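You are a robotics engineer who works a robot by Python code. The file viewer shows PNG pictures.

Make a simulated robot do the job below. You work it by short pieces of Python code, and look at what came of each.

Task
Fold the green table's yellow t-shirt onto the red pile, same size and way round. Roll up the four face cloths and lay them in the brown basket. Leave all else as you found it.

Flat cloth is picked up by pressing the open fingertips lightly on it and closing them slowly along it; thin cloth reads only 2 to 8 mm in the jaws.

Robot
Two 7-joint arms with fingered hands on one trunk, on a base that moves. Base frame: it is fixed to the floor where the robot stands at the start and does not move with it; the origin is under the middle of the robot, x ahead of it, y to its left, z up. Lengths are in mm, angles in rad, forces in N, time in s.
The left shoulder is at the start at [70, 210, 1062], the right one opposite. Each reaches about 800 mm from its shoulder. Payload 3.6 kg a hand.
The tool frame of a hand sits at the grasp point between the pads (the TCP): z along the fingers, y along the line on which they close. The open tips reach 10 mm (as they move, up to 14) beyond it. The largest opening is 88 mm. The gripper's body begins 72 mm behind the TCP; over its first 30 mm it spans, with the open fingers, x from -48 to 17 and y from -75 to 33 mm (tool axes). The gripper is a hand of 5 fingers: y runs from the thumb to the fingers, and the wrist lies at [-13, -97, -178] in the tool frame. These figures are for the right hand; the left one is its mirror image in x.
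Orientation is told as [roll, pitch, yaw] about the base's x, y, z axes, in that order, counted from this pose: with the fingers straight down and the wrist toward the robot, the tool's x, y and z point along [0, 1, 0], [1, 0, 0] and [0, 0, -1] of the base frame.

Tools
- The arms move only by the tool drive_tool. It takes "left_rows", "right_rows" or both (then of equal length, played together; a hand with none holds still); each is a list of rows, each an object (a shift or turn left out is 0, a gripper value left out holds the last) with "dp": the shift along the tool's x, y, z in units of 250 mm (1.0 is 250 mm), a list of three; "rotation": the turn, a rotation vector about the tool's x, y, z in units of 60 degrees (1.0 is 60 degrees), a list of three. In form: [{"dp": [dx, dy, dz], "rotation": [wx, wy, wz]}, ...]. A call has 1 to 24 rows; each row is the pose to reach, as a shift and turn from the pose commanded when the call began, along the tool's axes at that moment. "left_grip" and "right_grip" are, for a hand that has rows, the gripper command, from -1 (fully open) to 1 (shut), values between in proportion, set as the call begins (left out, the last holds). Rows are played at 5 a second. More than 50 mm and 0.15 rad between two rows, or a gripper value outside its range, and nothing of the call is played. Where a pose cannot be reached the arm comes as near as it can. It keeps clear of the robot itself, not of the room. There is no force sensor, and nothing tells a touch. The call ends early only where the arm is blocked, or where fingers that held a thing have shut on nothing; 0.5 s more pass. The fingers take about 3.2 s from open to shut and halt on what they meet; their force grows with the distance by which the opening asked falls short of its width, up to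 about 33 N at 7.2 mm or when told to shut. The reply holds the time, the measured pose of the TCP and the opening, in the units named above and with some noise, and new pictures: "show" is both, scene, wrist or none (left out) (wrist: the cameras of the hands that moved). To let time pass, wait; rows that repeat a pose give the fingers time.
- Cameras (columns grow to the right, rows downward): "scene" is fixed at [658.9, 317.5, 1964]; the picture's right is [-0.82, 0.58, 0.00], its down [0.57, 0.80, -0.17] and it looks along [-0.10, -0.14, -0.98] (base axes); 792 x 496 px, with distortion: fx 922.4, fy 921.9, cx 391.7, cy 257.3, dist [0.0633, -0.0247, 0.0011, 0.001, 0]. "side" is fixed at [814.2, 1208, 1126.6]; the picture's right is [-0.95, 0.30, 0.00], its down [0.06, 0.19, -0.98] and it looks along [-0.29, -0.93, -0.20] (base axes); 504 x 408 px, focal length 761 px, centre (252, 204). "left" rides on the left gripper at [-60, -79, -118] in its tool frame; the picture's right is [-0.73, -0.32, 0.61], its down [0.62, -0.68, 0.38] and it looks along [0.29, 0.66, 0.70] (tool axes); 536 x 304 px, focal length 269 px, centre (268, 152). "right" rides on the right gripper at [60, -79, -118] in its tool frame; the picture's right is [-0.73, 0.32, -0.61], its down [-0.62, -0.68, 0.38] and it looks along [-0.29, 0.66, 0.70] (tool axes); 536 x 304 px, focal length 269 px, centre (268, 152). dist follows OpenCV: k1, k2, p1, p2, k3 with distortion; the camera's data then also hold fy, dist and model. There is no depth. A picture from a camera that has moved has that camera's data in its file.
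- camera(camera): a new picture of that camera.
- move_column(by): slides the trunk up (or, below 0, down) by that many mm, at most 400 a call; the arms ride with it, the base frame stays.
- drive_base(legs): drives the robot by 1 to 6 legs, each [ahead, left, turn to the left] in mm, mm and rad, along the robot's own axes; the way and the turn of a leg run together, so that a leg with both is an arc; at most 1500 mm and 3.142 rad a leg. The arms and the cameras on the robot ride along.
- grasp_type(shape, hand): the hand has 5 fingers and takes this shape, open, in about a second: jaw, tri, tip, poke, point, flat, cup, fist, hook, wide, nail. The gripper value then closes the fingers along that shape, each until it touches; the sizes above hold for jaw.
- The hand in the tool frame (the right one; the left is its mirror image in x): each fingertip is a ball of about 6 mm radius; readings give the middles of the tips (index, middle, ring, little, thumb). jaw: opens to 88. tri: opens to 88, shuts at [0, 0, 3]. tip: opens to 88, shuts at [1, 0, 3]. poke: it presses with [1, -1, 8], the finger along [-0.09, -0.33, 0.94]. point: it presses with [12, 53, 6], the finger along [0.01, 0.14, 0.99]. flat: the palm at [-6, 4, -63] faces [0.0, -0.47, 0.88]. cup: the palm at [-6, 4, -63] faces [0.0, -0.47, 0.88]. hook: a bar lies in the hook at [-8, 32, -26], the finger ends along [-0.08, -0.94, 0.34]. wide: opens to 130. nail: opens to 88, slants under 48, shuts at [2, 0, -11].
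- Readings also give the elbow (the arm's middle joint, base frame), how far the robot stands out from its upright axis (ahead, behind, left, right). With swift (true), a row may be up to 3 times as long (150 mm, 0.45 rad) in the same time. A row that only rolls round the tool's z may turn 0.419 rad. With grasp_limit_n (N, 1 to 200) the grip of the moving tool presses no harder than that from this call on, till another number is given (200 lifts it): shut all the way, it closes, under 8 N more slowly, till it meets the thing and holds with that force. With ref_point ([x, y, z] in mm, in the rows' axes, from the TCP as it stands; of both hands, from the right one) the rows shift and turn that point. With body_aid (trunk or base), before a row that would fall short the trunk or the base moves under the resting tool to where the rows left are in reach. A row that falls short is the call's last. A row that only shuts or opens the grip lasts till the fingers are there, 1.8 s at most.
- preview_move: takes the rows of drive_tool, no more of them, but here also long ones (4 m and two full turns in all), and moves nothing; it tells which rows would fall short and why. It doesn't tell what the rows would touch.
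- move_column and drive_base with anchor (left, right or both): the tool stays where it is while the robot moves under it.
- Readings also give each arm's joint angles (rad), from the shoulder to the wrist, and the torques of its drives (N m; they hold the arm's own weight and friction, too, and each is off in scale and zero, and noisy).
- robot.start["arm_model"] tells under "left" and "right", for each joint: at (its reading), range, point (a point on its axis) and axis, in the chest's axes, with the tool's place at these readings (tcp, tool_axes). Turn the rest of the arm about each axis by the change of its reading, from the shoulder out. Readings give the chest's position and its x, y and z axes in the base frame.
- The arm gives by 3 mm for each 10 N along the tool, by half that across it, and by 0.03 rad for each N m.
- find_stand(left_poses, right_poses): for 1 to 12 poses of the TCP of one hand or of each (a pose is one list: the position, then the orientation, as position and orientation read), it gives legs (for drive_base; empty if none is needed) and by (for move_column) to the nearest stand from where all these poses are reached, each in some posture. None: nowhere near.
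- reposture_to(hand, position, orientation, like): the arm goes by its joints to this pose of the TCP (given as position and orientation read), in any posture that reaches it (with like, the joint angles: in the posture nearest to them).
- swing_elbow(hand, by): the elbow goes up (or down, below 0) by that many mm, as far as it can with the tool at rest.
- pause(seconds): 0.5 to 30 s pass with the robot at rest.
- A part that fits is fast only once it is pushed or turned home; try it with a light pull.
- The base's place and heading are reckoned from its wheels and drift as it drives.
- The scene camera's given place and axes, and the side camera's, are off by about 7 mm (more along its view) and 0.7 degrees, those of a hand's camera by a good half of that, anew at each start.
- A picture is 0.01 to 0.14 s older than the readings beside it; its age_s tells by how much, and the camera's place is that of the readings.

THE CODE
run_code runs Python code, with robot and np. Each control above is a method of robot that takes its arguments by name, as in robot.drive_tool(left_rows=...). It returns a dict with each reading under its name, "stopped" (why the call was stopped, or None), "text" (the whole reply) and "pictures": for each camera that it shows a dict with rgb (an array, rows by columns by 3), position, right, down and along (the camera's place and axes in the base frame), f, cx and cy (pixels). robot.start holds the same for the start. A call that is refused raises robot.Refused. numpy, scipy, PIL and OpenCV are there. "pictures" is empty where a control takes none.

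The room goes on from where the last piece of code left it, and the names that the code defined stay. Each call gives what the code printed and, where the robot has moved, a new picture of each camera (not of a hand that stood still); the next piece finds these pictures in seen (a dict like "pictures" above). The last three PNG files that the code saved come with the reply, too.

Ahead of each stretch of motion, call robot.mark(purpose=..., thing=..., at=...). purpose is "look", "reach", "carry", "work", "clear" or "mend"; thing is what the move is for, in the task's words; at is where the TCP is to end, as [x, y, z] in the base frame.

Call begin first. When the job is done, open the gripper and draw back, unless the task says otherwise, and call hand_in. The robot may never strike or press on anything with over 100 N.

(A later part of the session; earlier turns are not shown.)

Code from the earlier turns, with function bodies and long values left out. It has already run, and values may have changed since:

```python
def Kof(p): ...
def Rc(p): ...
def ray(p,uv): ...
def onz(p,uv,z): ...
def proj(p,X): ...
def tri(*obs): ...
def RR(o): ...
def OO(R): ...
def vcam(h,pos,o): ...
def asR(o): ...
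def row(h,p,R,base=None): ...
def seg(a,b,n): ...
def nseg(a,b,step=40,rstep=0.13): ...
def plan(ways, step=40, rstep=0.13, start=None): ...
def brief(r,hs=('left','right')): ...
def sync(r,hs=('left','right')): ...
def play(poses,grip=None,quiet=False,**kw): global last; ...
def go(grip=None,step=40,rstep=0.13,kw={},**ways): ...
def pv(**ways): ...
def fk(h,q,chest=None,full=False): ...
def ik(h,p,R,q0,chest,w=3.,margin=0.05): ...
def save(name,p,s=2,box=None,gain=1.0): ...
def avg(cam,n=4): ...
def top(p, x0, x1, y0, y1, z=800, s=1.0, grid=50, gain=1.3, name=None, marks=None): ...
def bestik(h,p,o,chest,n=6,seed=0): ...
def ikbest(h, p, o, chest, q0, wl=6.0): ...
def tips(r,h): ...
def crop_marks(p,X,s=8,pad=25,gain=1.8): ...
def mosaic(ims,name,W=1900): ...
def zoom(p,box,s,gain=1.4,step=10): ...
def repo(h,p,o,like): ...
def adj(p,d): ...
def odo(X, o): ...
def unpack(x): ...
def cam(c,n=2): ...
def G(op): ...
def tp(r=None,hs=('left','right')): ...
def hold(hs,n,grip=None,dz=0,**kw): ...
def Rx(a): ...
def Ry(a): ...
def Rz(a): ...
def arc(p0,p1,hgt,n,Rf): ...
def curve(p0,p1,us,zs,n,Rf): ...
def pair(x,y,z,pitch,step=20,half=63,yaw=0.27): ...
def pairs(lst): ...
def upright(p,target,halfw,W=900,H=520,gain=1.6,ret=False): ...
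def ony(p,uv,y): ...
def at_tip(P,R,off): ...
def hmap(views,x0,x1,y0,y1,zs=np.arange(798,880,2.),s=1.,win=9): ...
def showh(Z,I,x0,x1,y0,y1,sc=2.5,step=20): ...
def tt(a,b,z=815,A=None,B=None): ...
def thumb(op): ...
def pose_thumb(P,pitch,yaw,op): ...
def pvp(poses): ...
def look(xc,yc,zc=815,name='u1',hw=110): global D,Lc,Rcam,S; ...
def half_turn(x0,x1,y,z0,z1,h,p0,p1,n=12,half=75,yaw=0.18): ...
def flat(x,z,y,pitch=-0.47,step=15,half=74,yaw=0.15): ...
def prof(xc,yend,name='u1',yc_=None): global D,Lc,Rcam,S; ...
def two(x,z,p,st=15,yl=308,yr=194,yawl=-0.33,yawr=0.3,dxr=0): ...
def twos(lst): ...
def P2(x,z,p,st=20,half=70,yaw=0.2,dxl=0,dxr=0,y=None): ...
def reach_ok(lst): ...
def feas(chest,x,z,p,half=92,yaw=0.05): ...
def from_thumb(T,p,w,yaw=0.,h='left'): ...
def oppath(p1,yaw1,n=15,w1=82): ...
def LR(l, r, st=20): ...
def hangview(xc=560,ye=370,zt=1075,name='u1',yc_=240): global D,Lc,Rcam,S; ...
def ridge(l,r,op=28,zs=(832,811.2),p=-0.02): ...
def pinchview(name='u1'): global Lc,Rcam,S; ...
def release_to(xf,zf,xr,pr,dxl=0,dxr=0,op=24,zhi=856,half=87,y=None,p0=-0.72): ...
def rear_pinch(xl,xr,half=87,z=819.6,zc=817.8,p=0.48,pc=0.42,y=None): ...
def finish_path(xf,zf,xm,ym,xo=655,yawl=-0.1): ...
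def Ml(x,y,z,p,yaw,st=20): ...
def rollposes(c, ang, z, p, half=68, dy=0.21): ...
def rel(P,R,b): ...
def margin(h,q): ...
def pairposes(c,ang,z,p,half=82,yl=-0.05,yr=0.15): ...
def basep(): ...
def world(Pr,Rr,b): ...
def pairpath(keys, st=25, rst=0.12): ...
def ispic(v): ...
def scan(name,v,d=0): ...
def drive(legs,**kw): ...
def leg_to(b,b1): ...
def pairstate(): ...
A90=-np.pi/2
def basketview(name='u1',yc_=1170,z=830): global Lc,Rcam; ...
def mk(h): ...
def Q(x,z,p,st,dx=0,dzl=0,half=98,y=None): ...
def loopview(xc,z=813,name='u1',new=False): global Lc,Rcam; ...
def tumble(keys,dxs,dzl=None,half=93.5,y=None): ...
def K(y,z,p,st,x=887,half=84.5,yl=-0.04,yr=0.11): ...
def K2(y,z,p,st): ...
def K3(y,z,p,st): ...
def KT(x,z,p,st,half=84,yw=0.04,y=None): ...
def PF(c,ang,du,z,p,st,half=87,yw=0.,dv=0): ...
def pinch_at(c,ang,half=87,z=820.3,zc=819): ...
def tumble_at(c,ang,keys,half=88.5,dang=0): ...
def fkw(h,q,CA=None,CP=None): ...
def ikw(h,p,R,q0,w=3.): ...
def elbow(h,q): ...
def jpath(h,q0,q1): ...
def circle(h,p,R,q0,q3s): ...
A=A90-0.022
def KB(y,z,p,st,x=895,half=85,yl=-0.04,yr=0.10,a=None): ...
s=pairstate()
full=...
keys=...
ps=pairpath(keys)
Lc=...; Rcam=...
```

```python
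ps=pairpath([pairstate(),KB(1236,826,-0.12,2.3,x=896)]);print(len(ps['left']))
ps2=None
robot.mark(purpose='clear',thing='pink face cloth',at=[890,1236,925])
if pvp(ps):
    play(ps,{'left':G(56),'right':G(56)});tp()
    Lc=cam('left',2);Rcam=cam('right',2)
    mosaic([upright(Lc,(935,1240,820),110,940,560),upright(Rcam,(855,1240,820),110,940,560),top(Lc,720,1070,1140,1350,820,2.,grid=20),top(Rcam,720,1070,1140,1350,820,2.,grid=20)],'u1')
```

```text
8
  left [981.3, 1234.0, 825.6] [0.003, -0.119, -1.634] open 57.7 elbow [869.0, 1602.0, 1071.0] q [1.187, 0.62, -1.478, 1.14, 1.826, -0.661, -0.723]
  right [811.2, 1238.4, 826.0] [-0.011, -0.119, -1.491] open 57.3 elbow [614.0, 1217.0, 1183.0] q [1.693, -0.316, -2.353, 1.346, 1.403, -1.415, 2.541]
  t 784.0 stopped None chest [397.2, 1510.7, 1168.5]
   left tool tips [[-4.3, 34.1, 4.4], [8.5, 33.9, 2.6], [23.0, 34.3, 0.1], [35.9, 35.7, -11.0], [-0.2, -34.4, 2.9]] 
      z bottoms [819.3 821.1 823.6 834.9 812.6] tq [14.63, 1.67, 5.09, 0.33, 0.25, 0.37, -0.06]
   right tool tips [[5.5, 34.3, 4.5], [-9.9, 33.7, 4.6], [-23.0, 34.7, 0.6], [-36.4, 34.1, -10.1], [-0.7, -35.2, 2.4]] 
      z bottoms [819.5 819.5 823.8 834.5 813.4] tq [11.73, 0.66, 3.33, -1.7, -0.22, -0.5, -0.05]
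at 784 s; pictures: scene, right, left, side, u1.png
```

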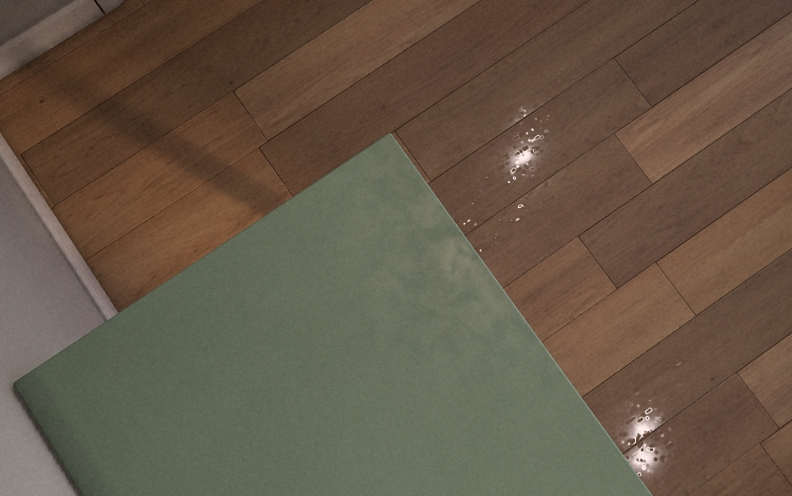

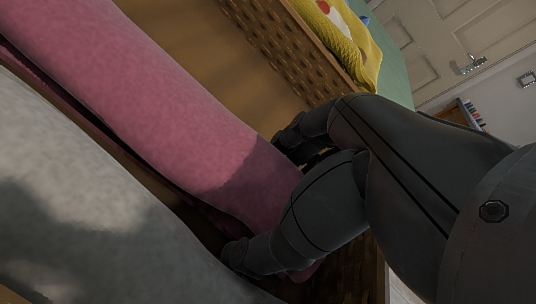

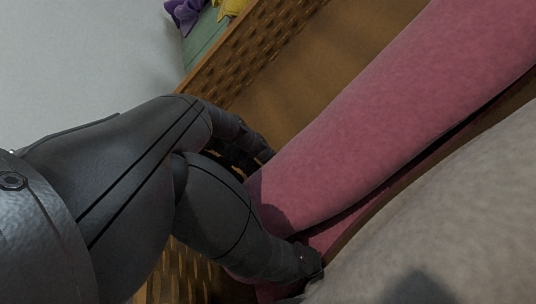

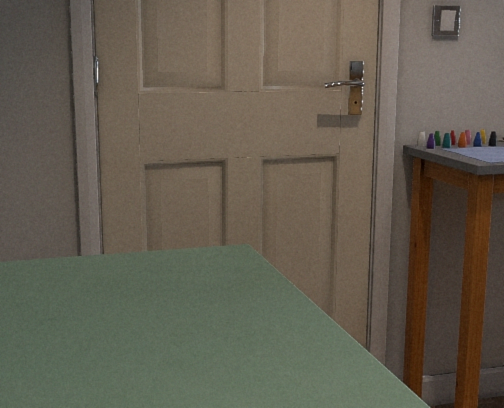

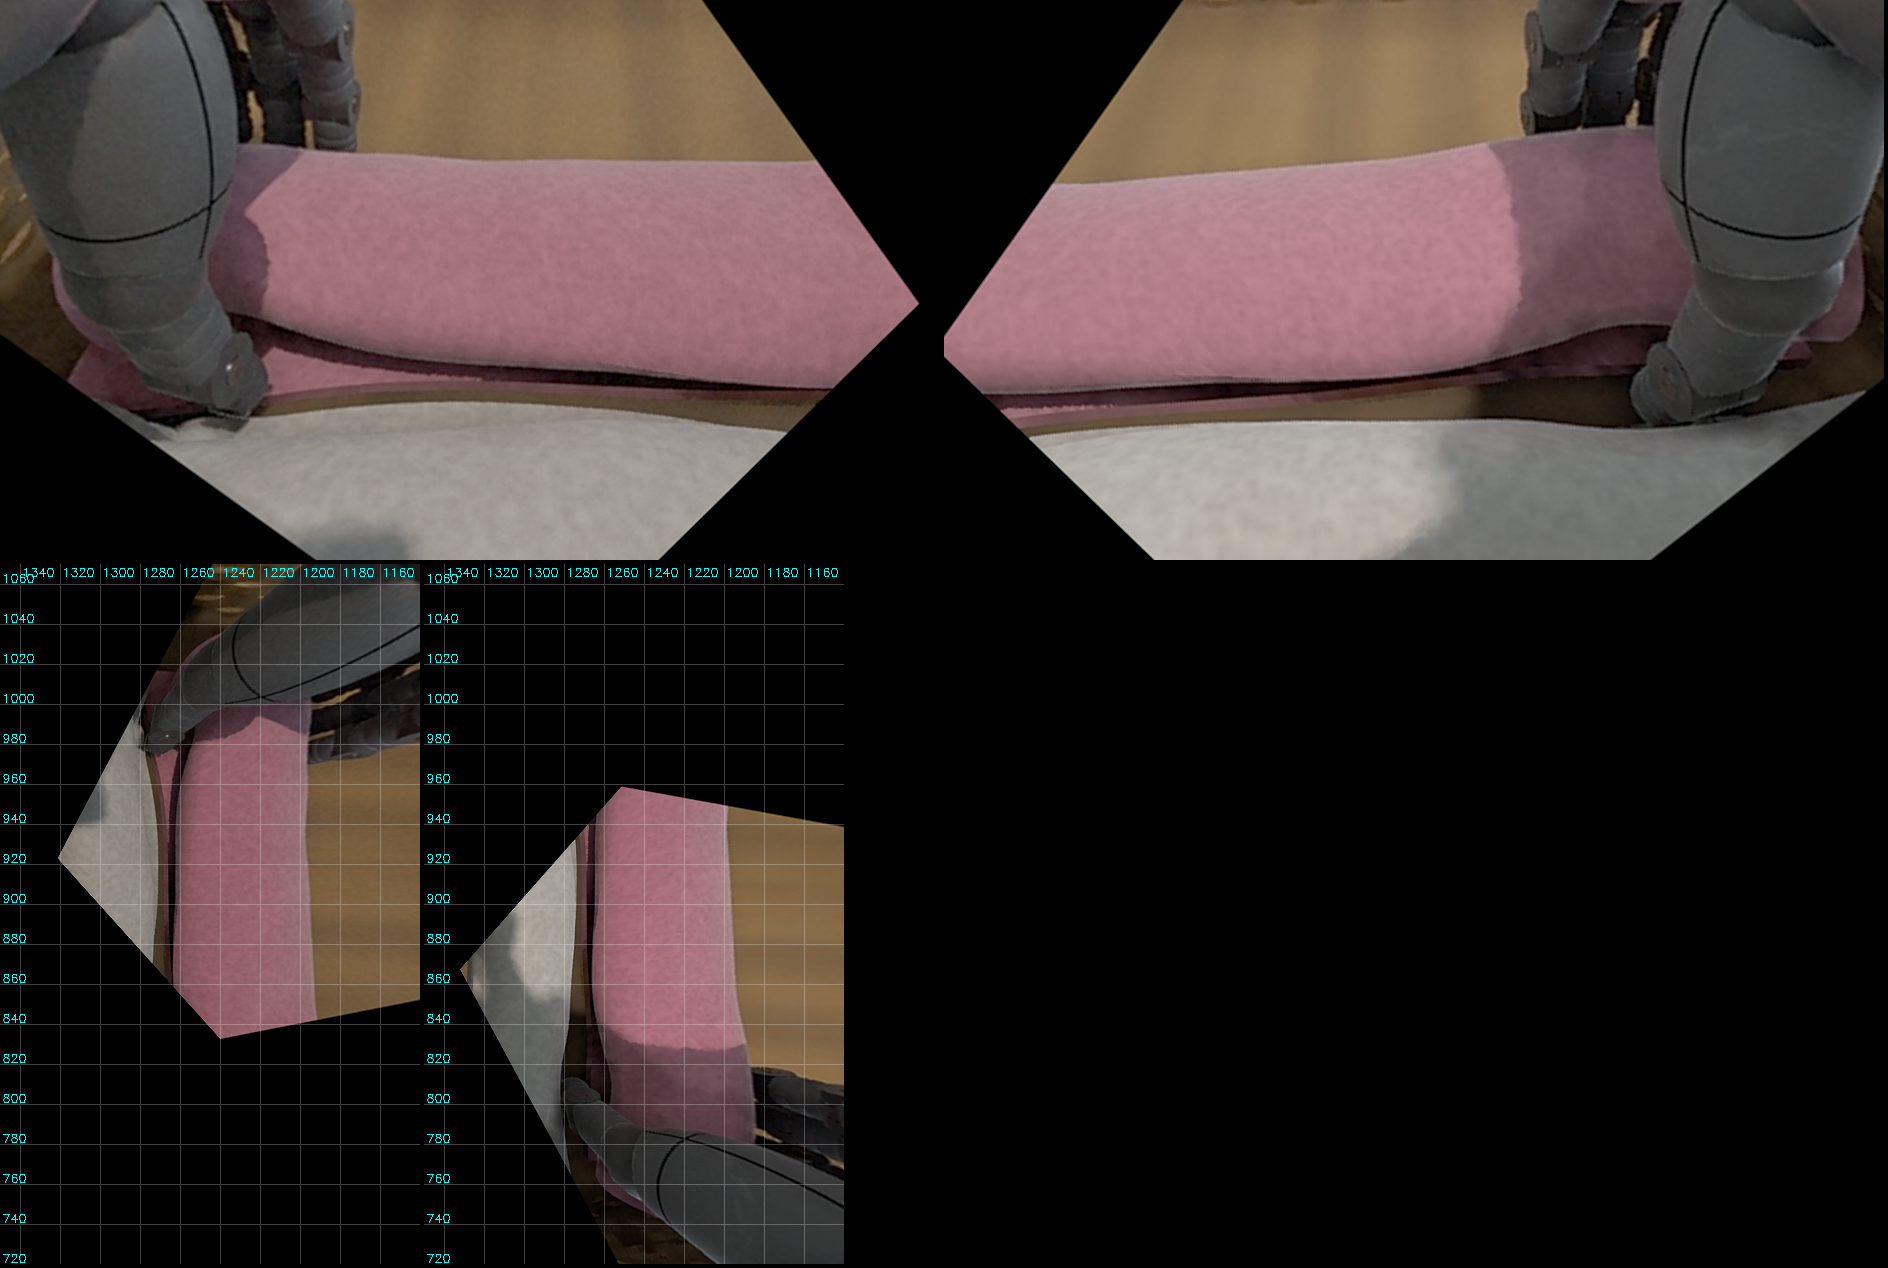

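```python
ps=pairpath([pairstate(),KB(1238,838,-0.12,5,x=896),KB(1245,856,-0.1,7,x=896),KB(1245,885,-0.08,15,x=895),KB(1235,945,-0.06,22,x=885)])
if pvp(ps):
    play(ps)
    Lc=cam('left',2);Rcam=cam('right',2)
    mosaic([top(Lc,720,1070,1050,1350,828,2.4,grid=20),top(Rcam,720,1070,1050,1350,828,2.4,grid=20)],'u1')
```

```text
left [970.4, 1233.3, 945.1] [-0.002, -0.063, -1.632] open 57.7 elbow [884.0, 1615.0, 1139.0] q [1.449, 0.695, -1.532, 1.344, 1.761, -0.845, -0.429]
  right [801.0, 1237.7, 945.2] [-0.005, -0.061, -1.491] open 57.3 elbow [584.0, 1202.0, 1287.0] q [2.039, -0.204, -2.229, 1.578, 1.618, -1.412, 2.463]
  t 786.9 stopped None chest [397.4, 1510.7, 1169.0]
at 787 s; pictures: scene, right, left, side, u1.png
```

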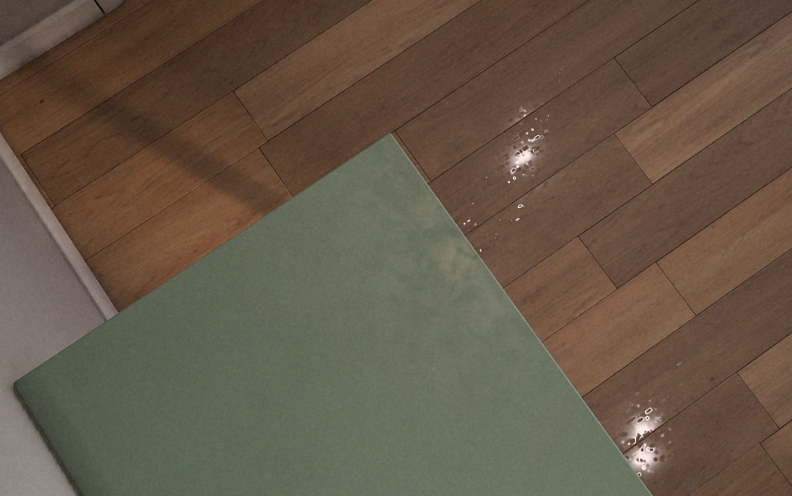

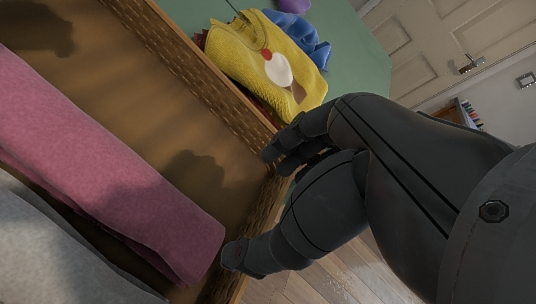

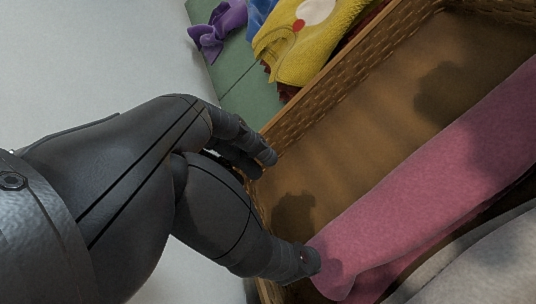

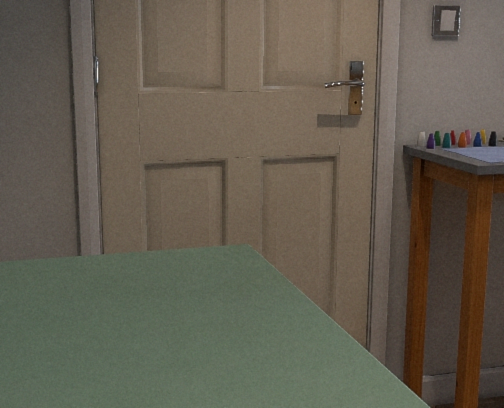

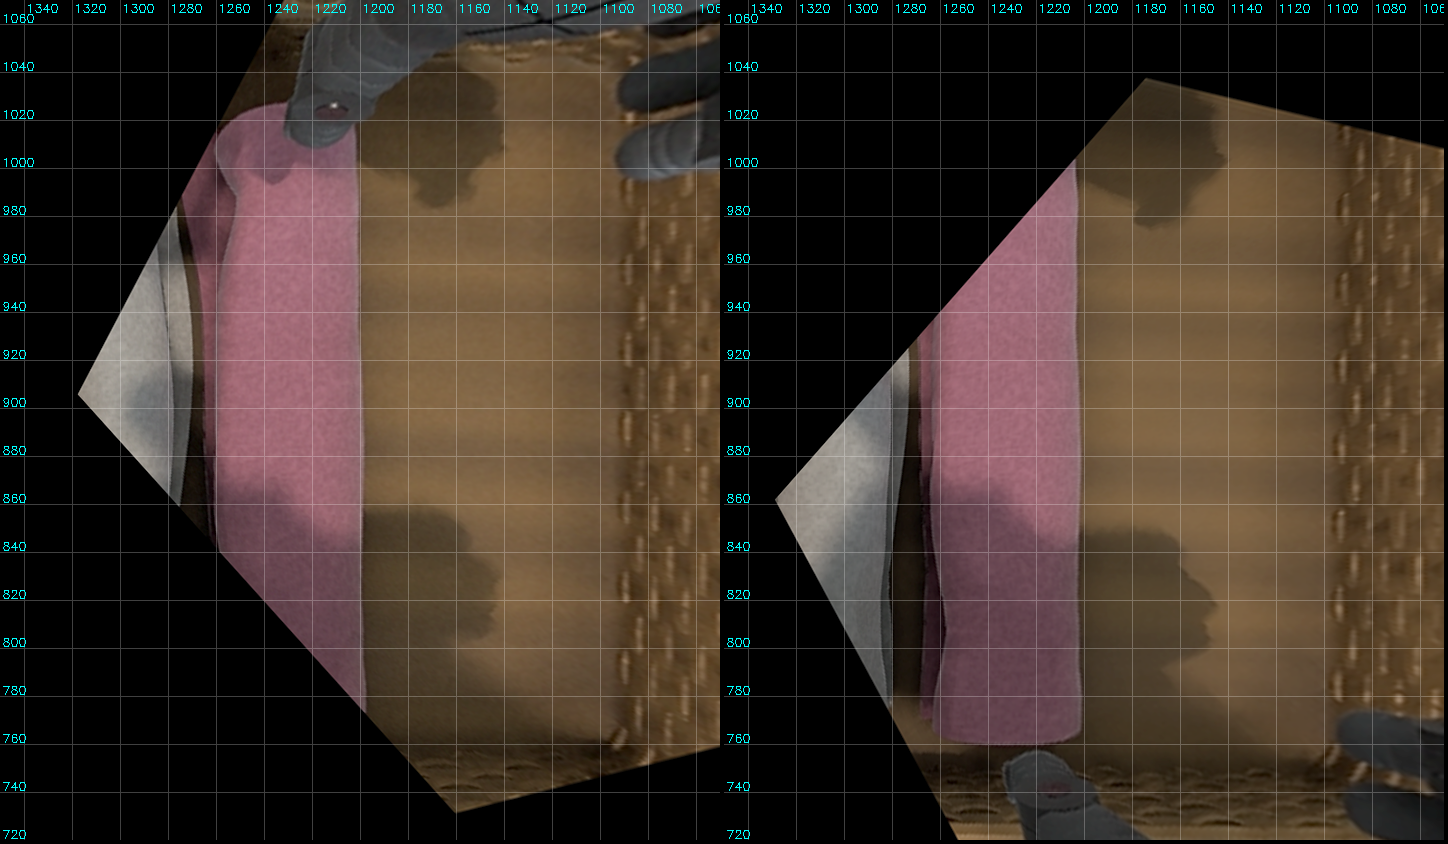

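```python
ps=pairpath([pairstate(),(855,1212,-1.15,962,-0.06,88,-0.03,0.07,24),(828,1168,-0.665,975,-0.06,92,0.0,0.0,24)])
robot.mark(purpose='reach',thing='blue face cloth',at=[700,770,975])
if pvp(ps):
    play(ps,{'left':G(28),'right':G(28)})
    b=basep();b1=(365,1150,0);b2=(150,1095,0);b3=(120,770,0)
    r=drive([leg_to(b,b1),leg_to(b1,b2),leg_to(b2,b3)]);brief(r)
    Lc=cam('left',2);Rcam=cam('right',2)
    mosaic([top(Lc,620,1060,480,1000,815,1.8),top(Rcam,620,1060,480,1000,815,1.8)],'u1')
```

```text
left [884.6, 1240.1, 975.3] [-0.003, -0.059, -0.663] open 26.9 elbow [883.0, 1598.0, 1187.0] q [1.662, 0.639, -1.744, 1.927, 0.89, -1.279, 1.442]
  right [771.2, 1095.8, 975.4] [0.0, -0.059, -0.665] open 27.3 elbow [437.0, 1038.0, 1272.0] q [2.014, 0.532, -2.178, 1.932, 1.016, -1.002, 1.639]
  t 789.3 stopped None chest [396.5, 1510.0, 1168.2]
base [103.6, 787.5, -0.034] stopped None t 795.2
  left [658.9, 858.4, 975.5] [-0.002, -0.059, -0.03] open 26.9 elbow [446.0, 1147.0, 1187.0] q [1.662, 0.639, -1.744, 1.927, 0.89, -1.278, 1.44]
  right [653.0, 674.7, 975.0] [0.002, -0.059, -0.031] open 27.3 elbow [418.0, 431.0, 1272.0] q [2.014, 0.532, -2.178, 1.934, 1.016, -1.002, 1.641]
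  t 795.2 stopped None chest [105.8, 786.4, 1168.2]
at 795 s; pictures: scene, right, left, side, u1.png
```

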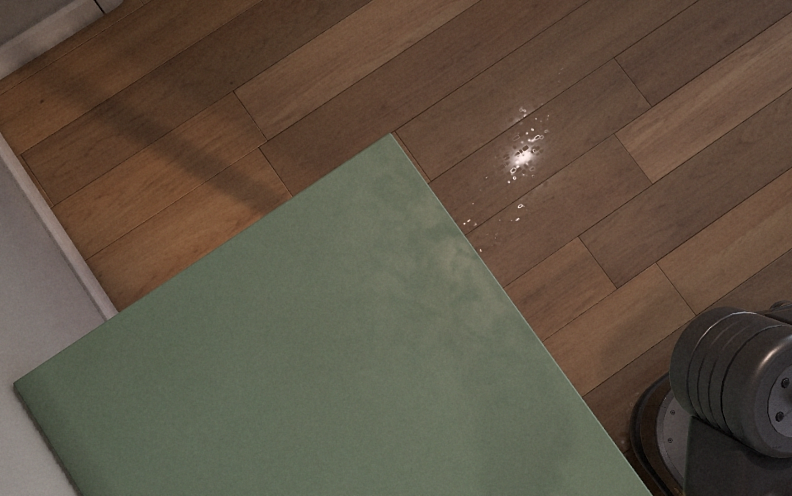

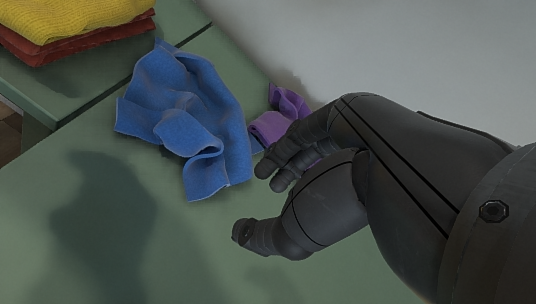

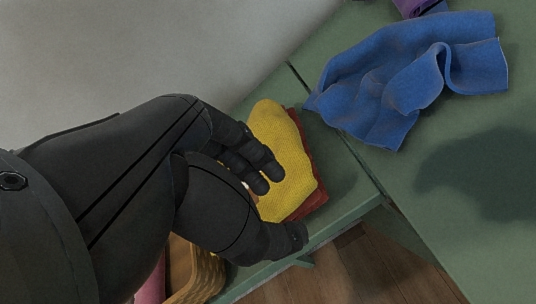

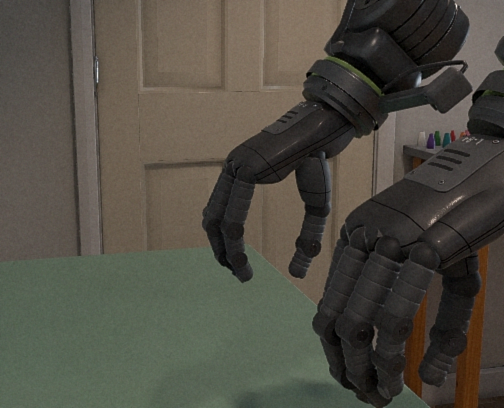

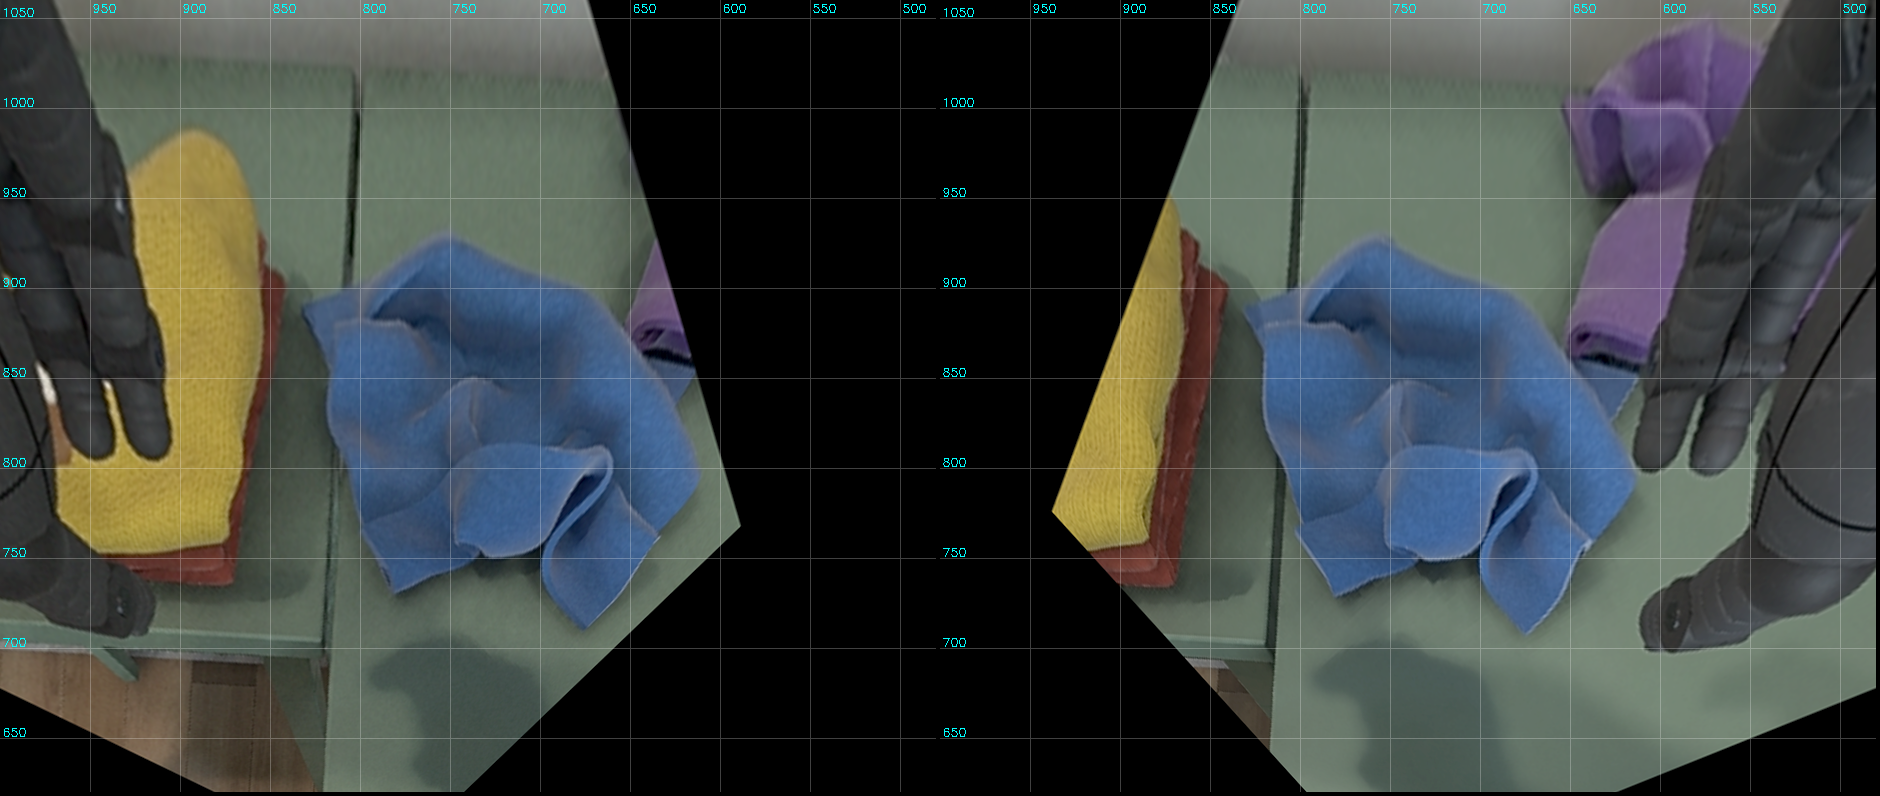

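```python
Lc=cam('left',6);Rcam=cam('right',6)
mosaic([top(Lc,690,940,590,850,808,3.6,grid=20,gain=1.7),top(Rcam,690,940,590,850,808,3.6,grid=20,gain=1.7)],'u1')
mosaic([upright(Lc,(790,720,810),135,940,700,gain=1.7),upright(Rcam,(790,720,810),135,940,700,gain=1.7)],'u2')
```

```text
at 795 s; pictures: u1.png, u2.png
```

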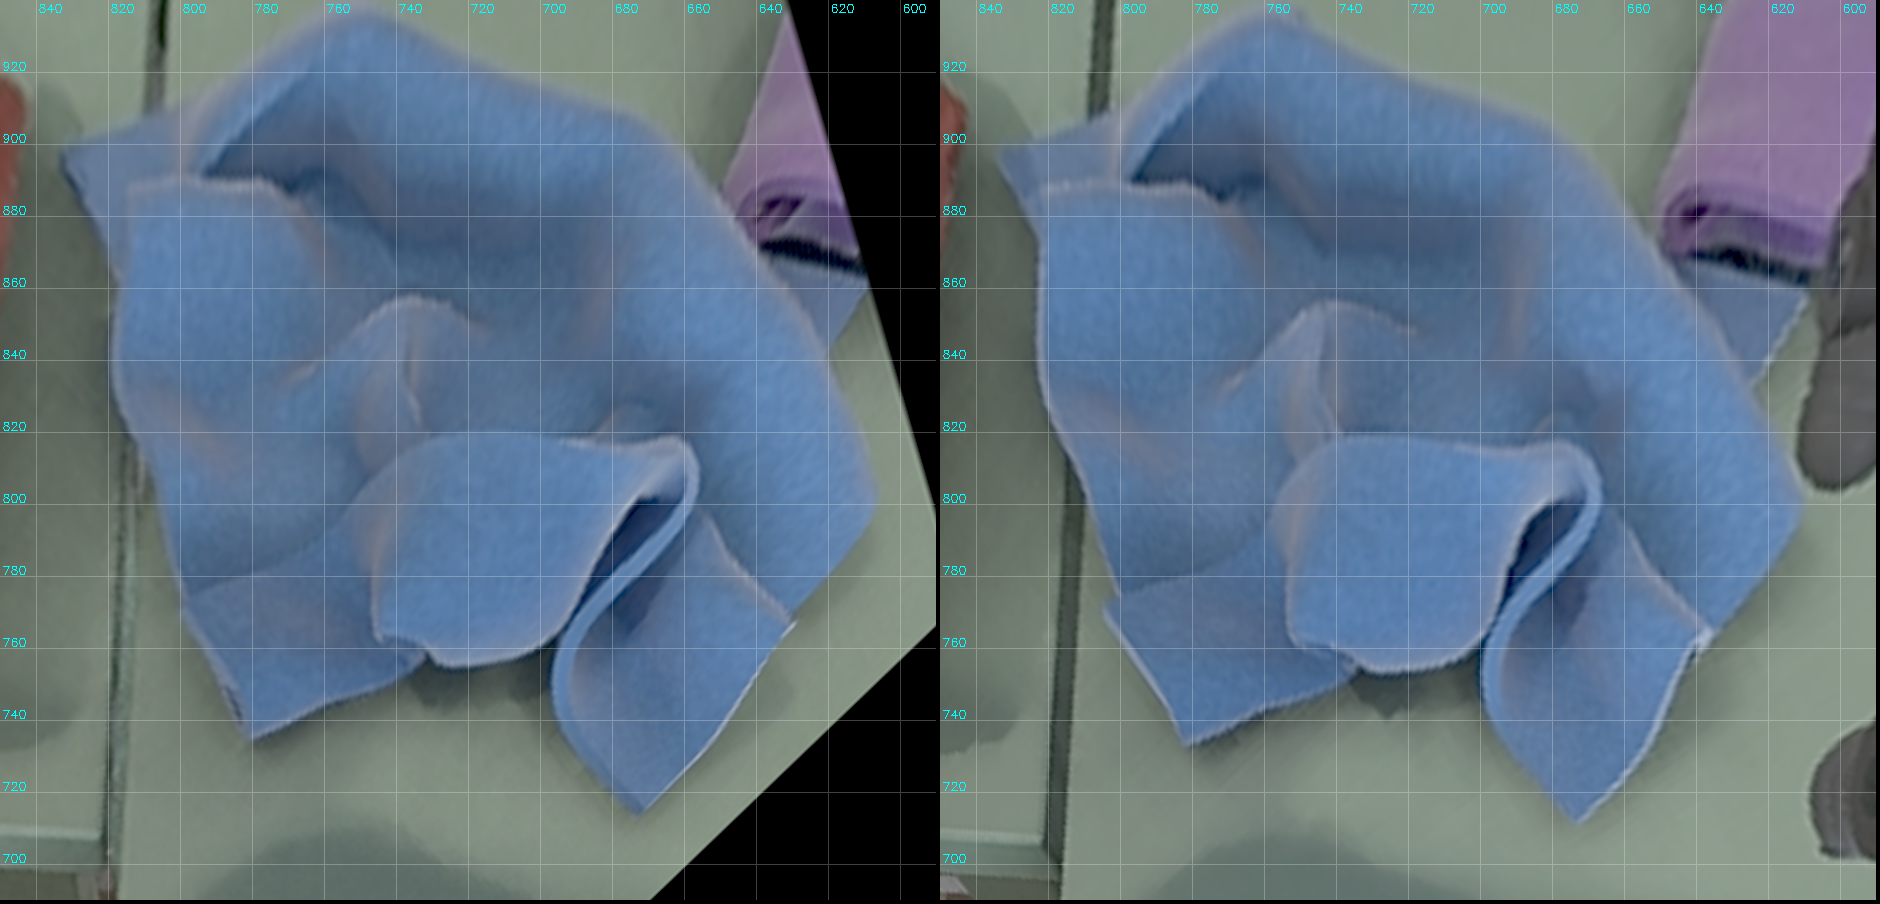

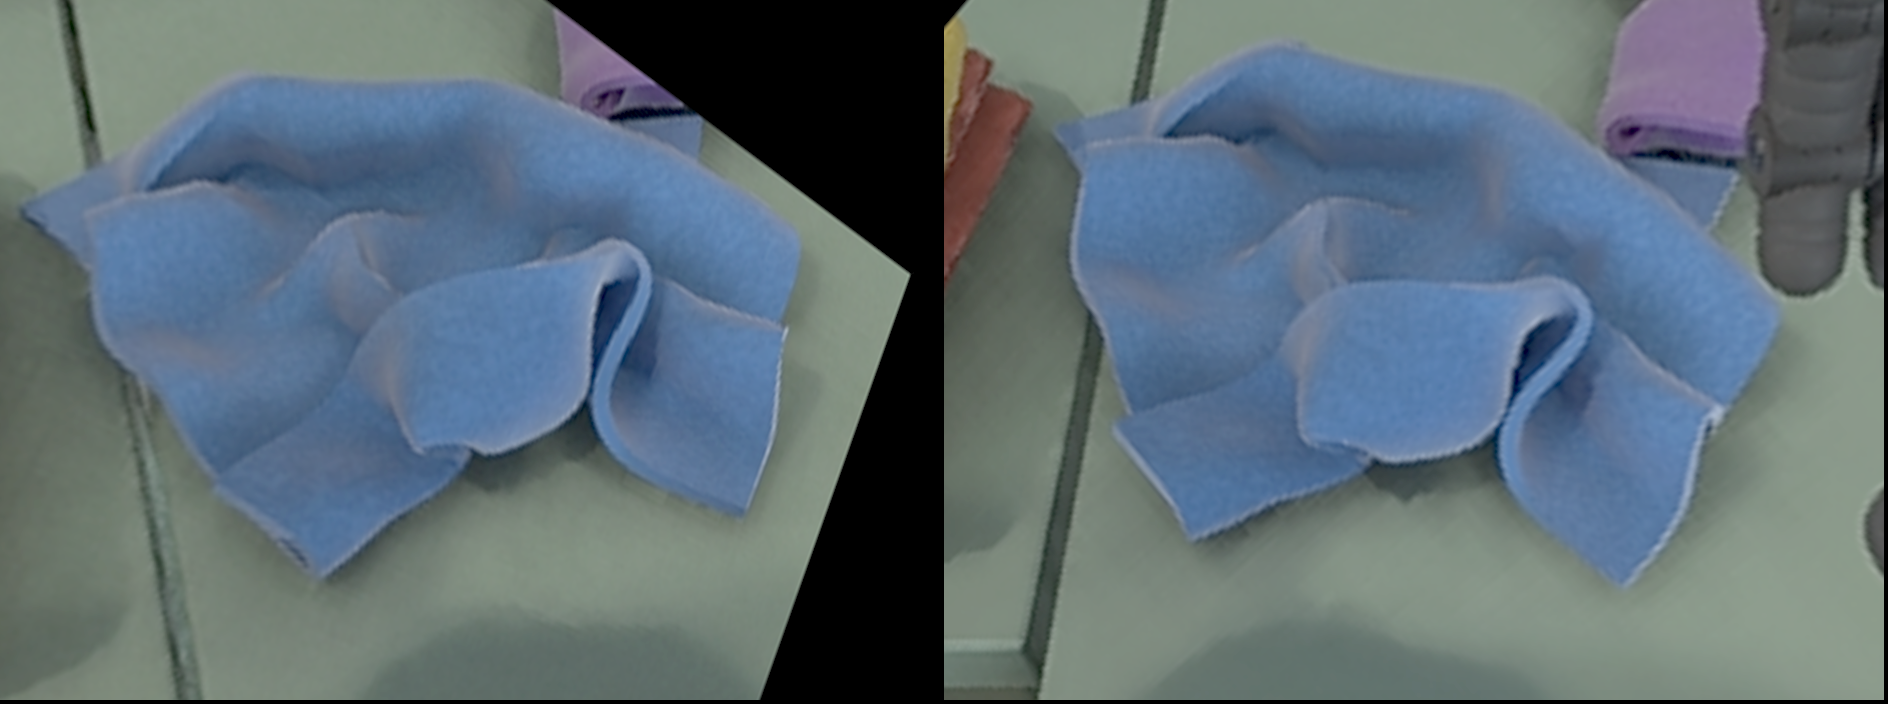

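```python
Z,I=hmap([Lc,Rcam],690,900,600,830,zs=np.arange(796,870,1.5))
mosaic(showh(Z,I,690,900,600,830,sc=4,step=10),'u1')
print(Lc['position'],Rcam['position'])
```

```text
[ 569.28  802.56 1090.25] [ 562.15  736.89 1091.97]
at 795 s; pictures: u1.png
```

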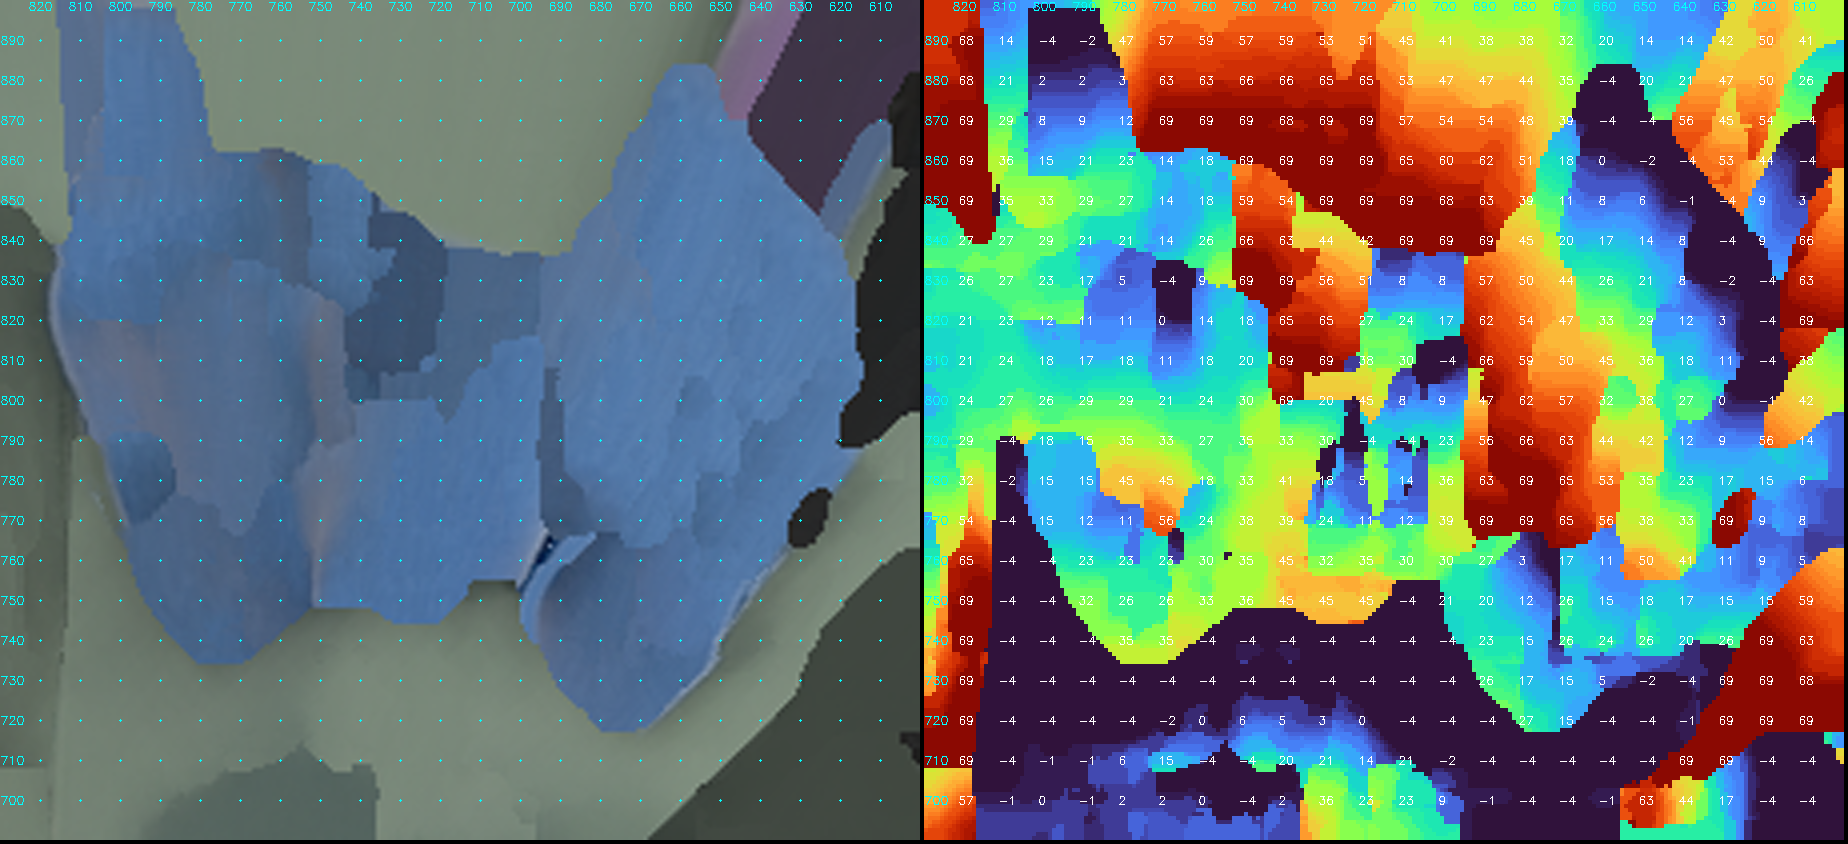

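```python
ps=plan({'right':[Ml(748,672,872,-0.06,-0.62,22)],'left':[Ml(690,872,940,-0.06,-0.03,22)]},rstep=0.12)
robot.mark(purpose='reach',thing='blue face cloth',at=[752,670,812])
if pvp(ps):
    play(ps)
    Lc2=cam('left',4);Rc2=cam('right',4)
    mosaic([top(Lc2,690,860,600,830,815,4,grid=10,gain=1.7),top(Rc2,690,860,600,830,815,4,grid=10,gain=1.7,marks=mk('right')),upright(Rc2,(760,700,815),90,940,560,gain=1.7),upright(Lc2,(760,740,815),100,940,560,gain=1.7)],'u1')
```

```text
right [748.1, 672.7, 871.9] [-0.003, -0.056, -0.623] open 27.3 elbow [471.0, 532.0, 1173.0] q [1.634, 0.188, -2.115, 1.229, 1.063, -1.204, 1.878]
  left [690.6, 873.1, 940.0] [-0.002, -0.059, -0.03] open 26.9 elbow [449.0, 1141.9, 1181.0] q [1.648, 0.62, -1.843, 1.796, 0.859, -1.129, 1.419]
  t 797.1 stopped None chest [106.5, 787.4, 1168.8]
at 797 s; pictures: scene, right, left, side, u1.png
```

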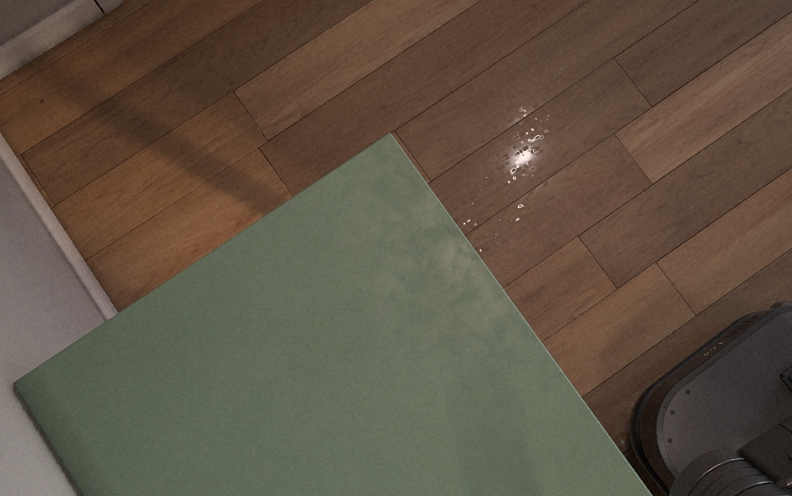

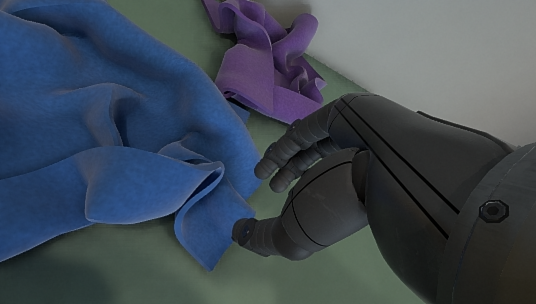

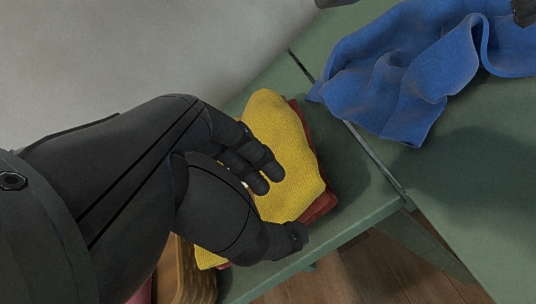

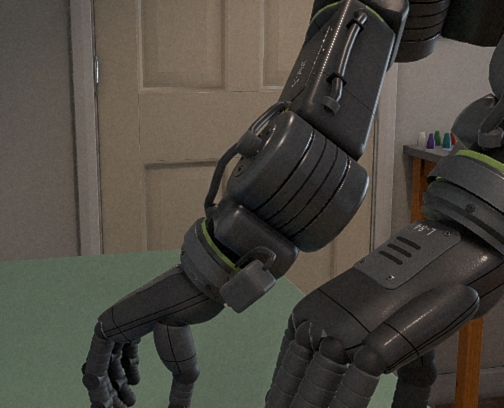

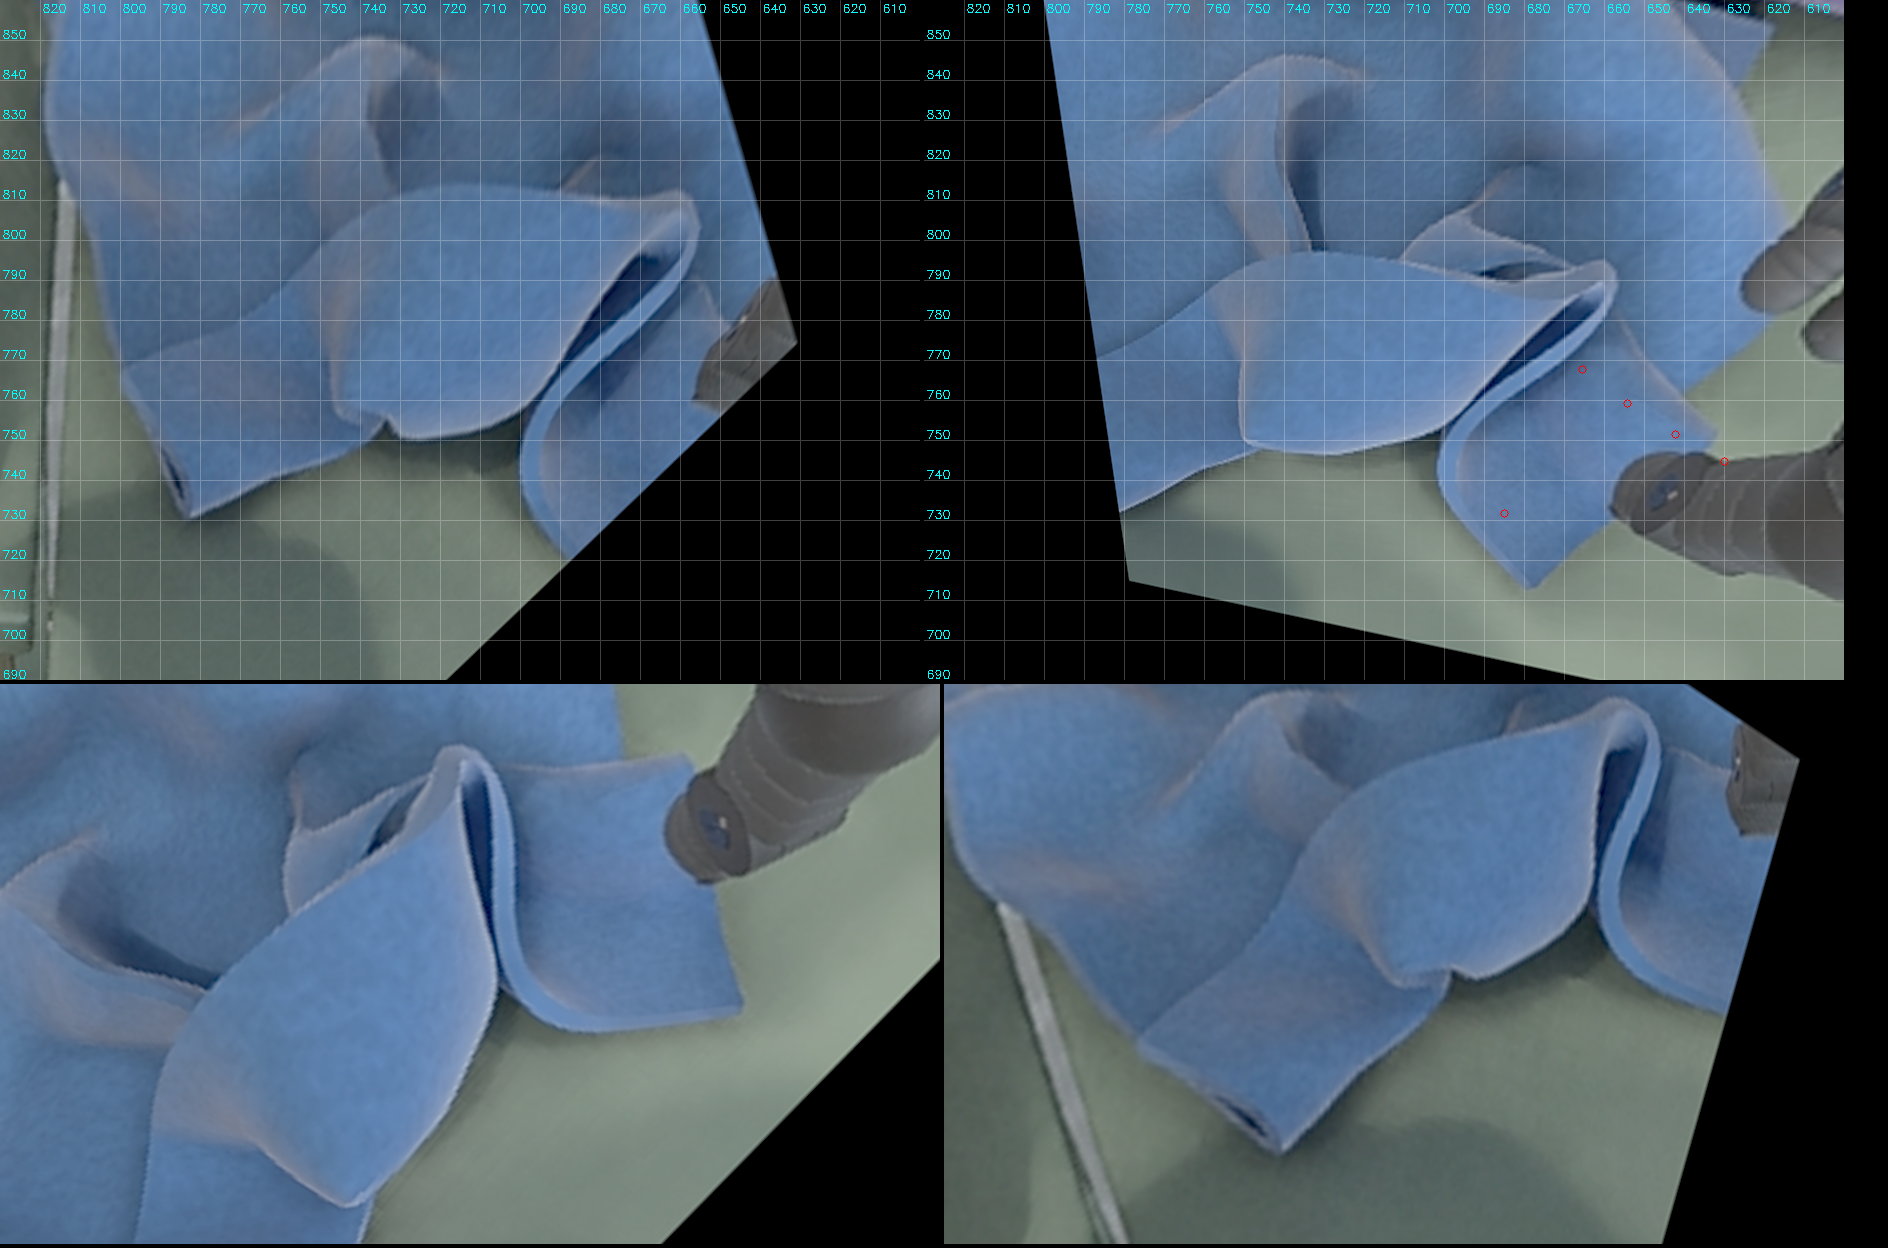

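```python
ps=plan({'right':[Ml(753,668,842,-0.14,-0.66,15),Ml(753.8,667.4,817,-0.17,-0.66,8)]})
if pvp(ps):
    play(ps,quiet=True);tp(hs=('right',))
    hold(['right'],4,{'right':1});tp(hs=('right',))
    Lc2=cam('left',4);Rc2=cam('right',4)
    mosaic([top(Rc2,690,860,600,830,815,4,grid=10,gain=1.7,marks=mk('right')),upright(Rc2,(755,675,815),70,940,680,gain=1.7),upright(Lc2,(760,720,815),100,940,560,gain=1.7)],'u1')
```

```text
right tool tips [[5.5, 19.8, 3.9], [-8.7, 19.6, 2.9], [-22.8, 20.5, 0.4], [-36.8, 22.7, -9.9], [1.1, -20.6, 3.2]] 
      z bottoms [810.6 811.6 814.2 824.8 804.4] tq [14.65, 0.49, 3.91, -0.91, -0.44, -0.23, 0.0]
  right [753.6, 668.0, 818.0] [-0.002, -0.173, -0.661] open 0.0 elbow [471.0, 555.0, 1131.0] q [1.501, 0.112, -2.175, 1.11, 0.899, -1.197, 2.021]
  t 801.3 stopped None chest [105.9, 787.6, 1168.8]
   right tool tips [[5.7, 4.5, 4.1], [-9.8, 5.0, 5.2], [-22.6, -0.7, 1.0], [-34.8, -0.5, -10.2], [-0.1, -7.5, 2.4]] 
      z bottoms [808.7 807.8 810.9 822.  808.3] tq [13.45, -0.71, 4.01, -0.86, -0.22, 0.1, 0.02]
at 802 s; pictures: scene, right, side, u1.png
```

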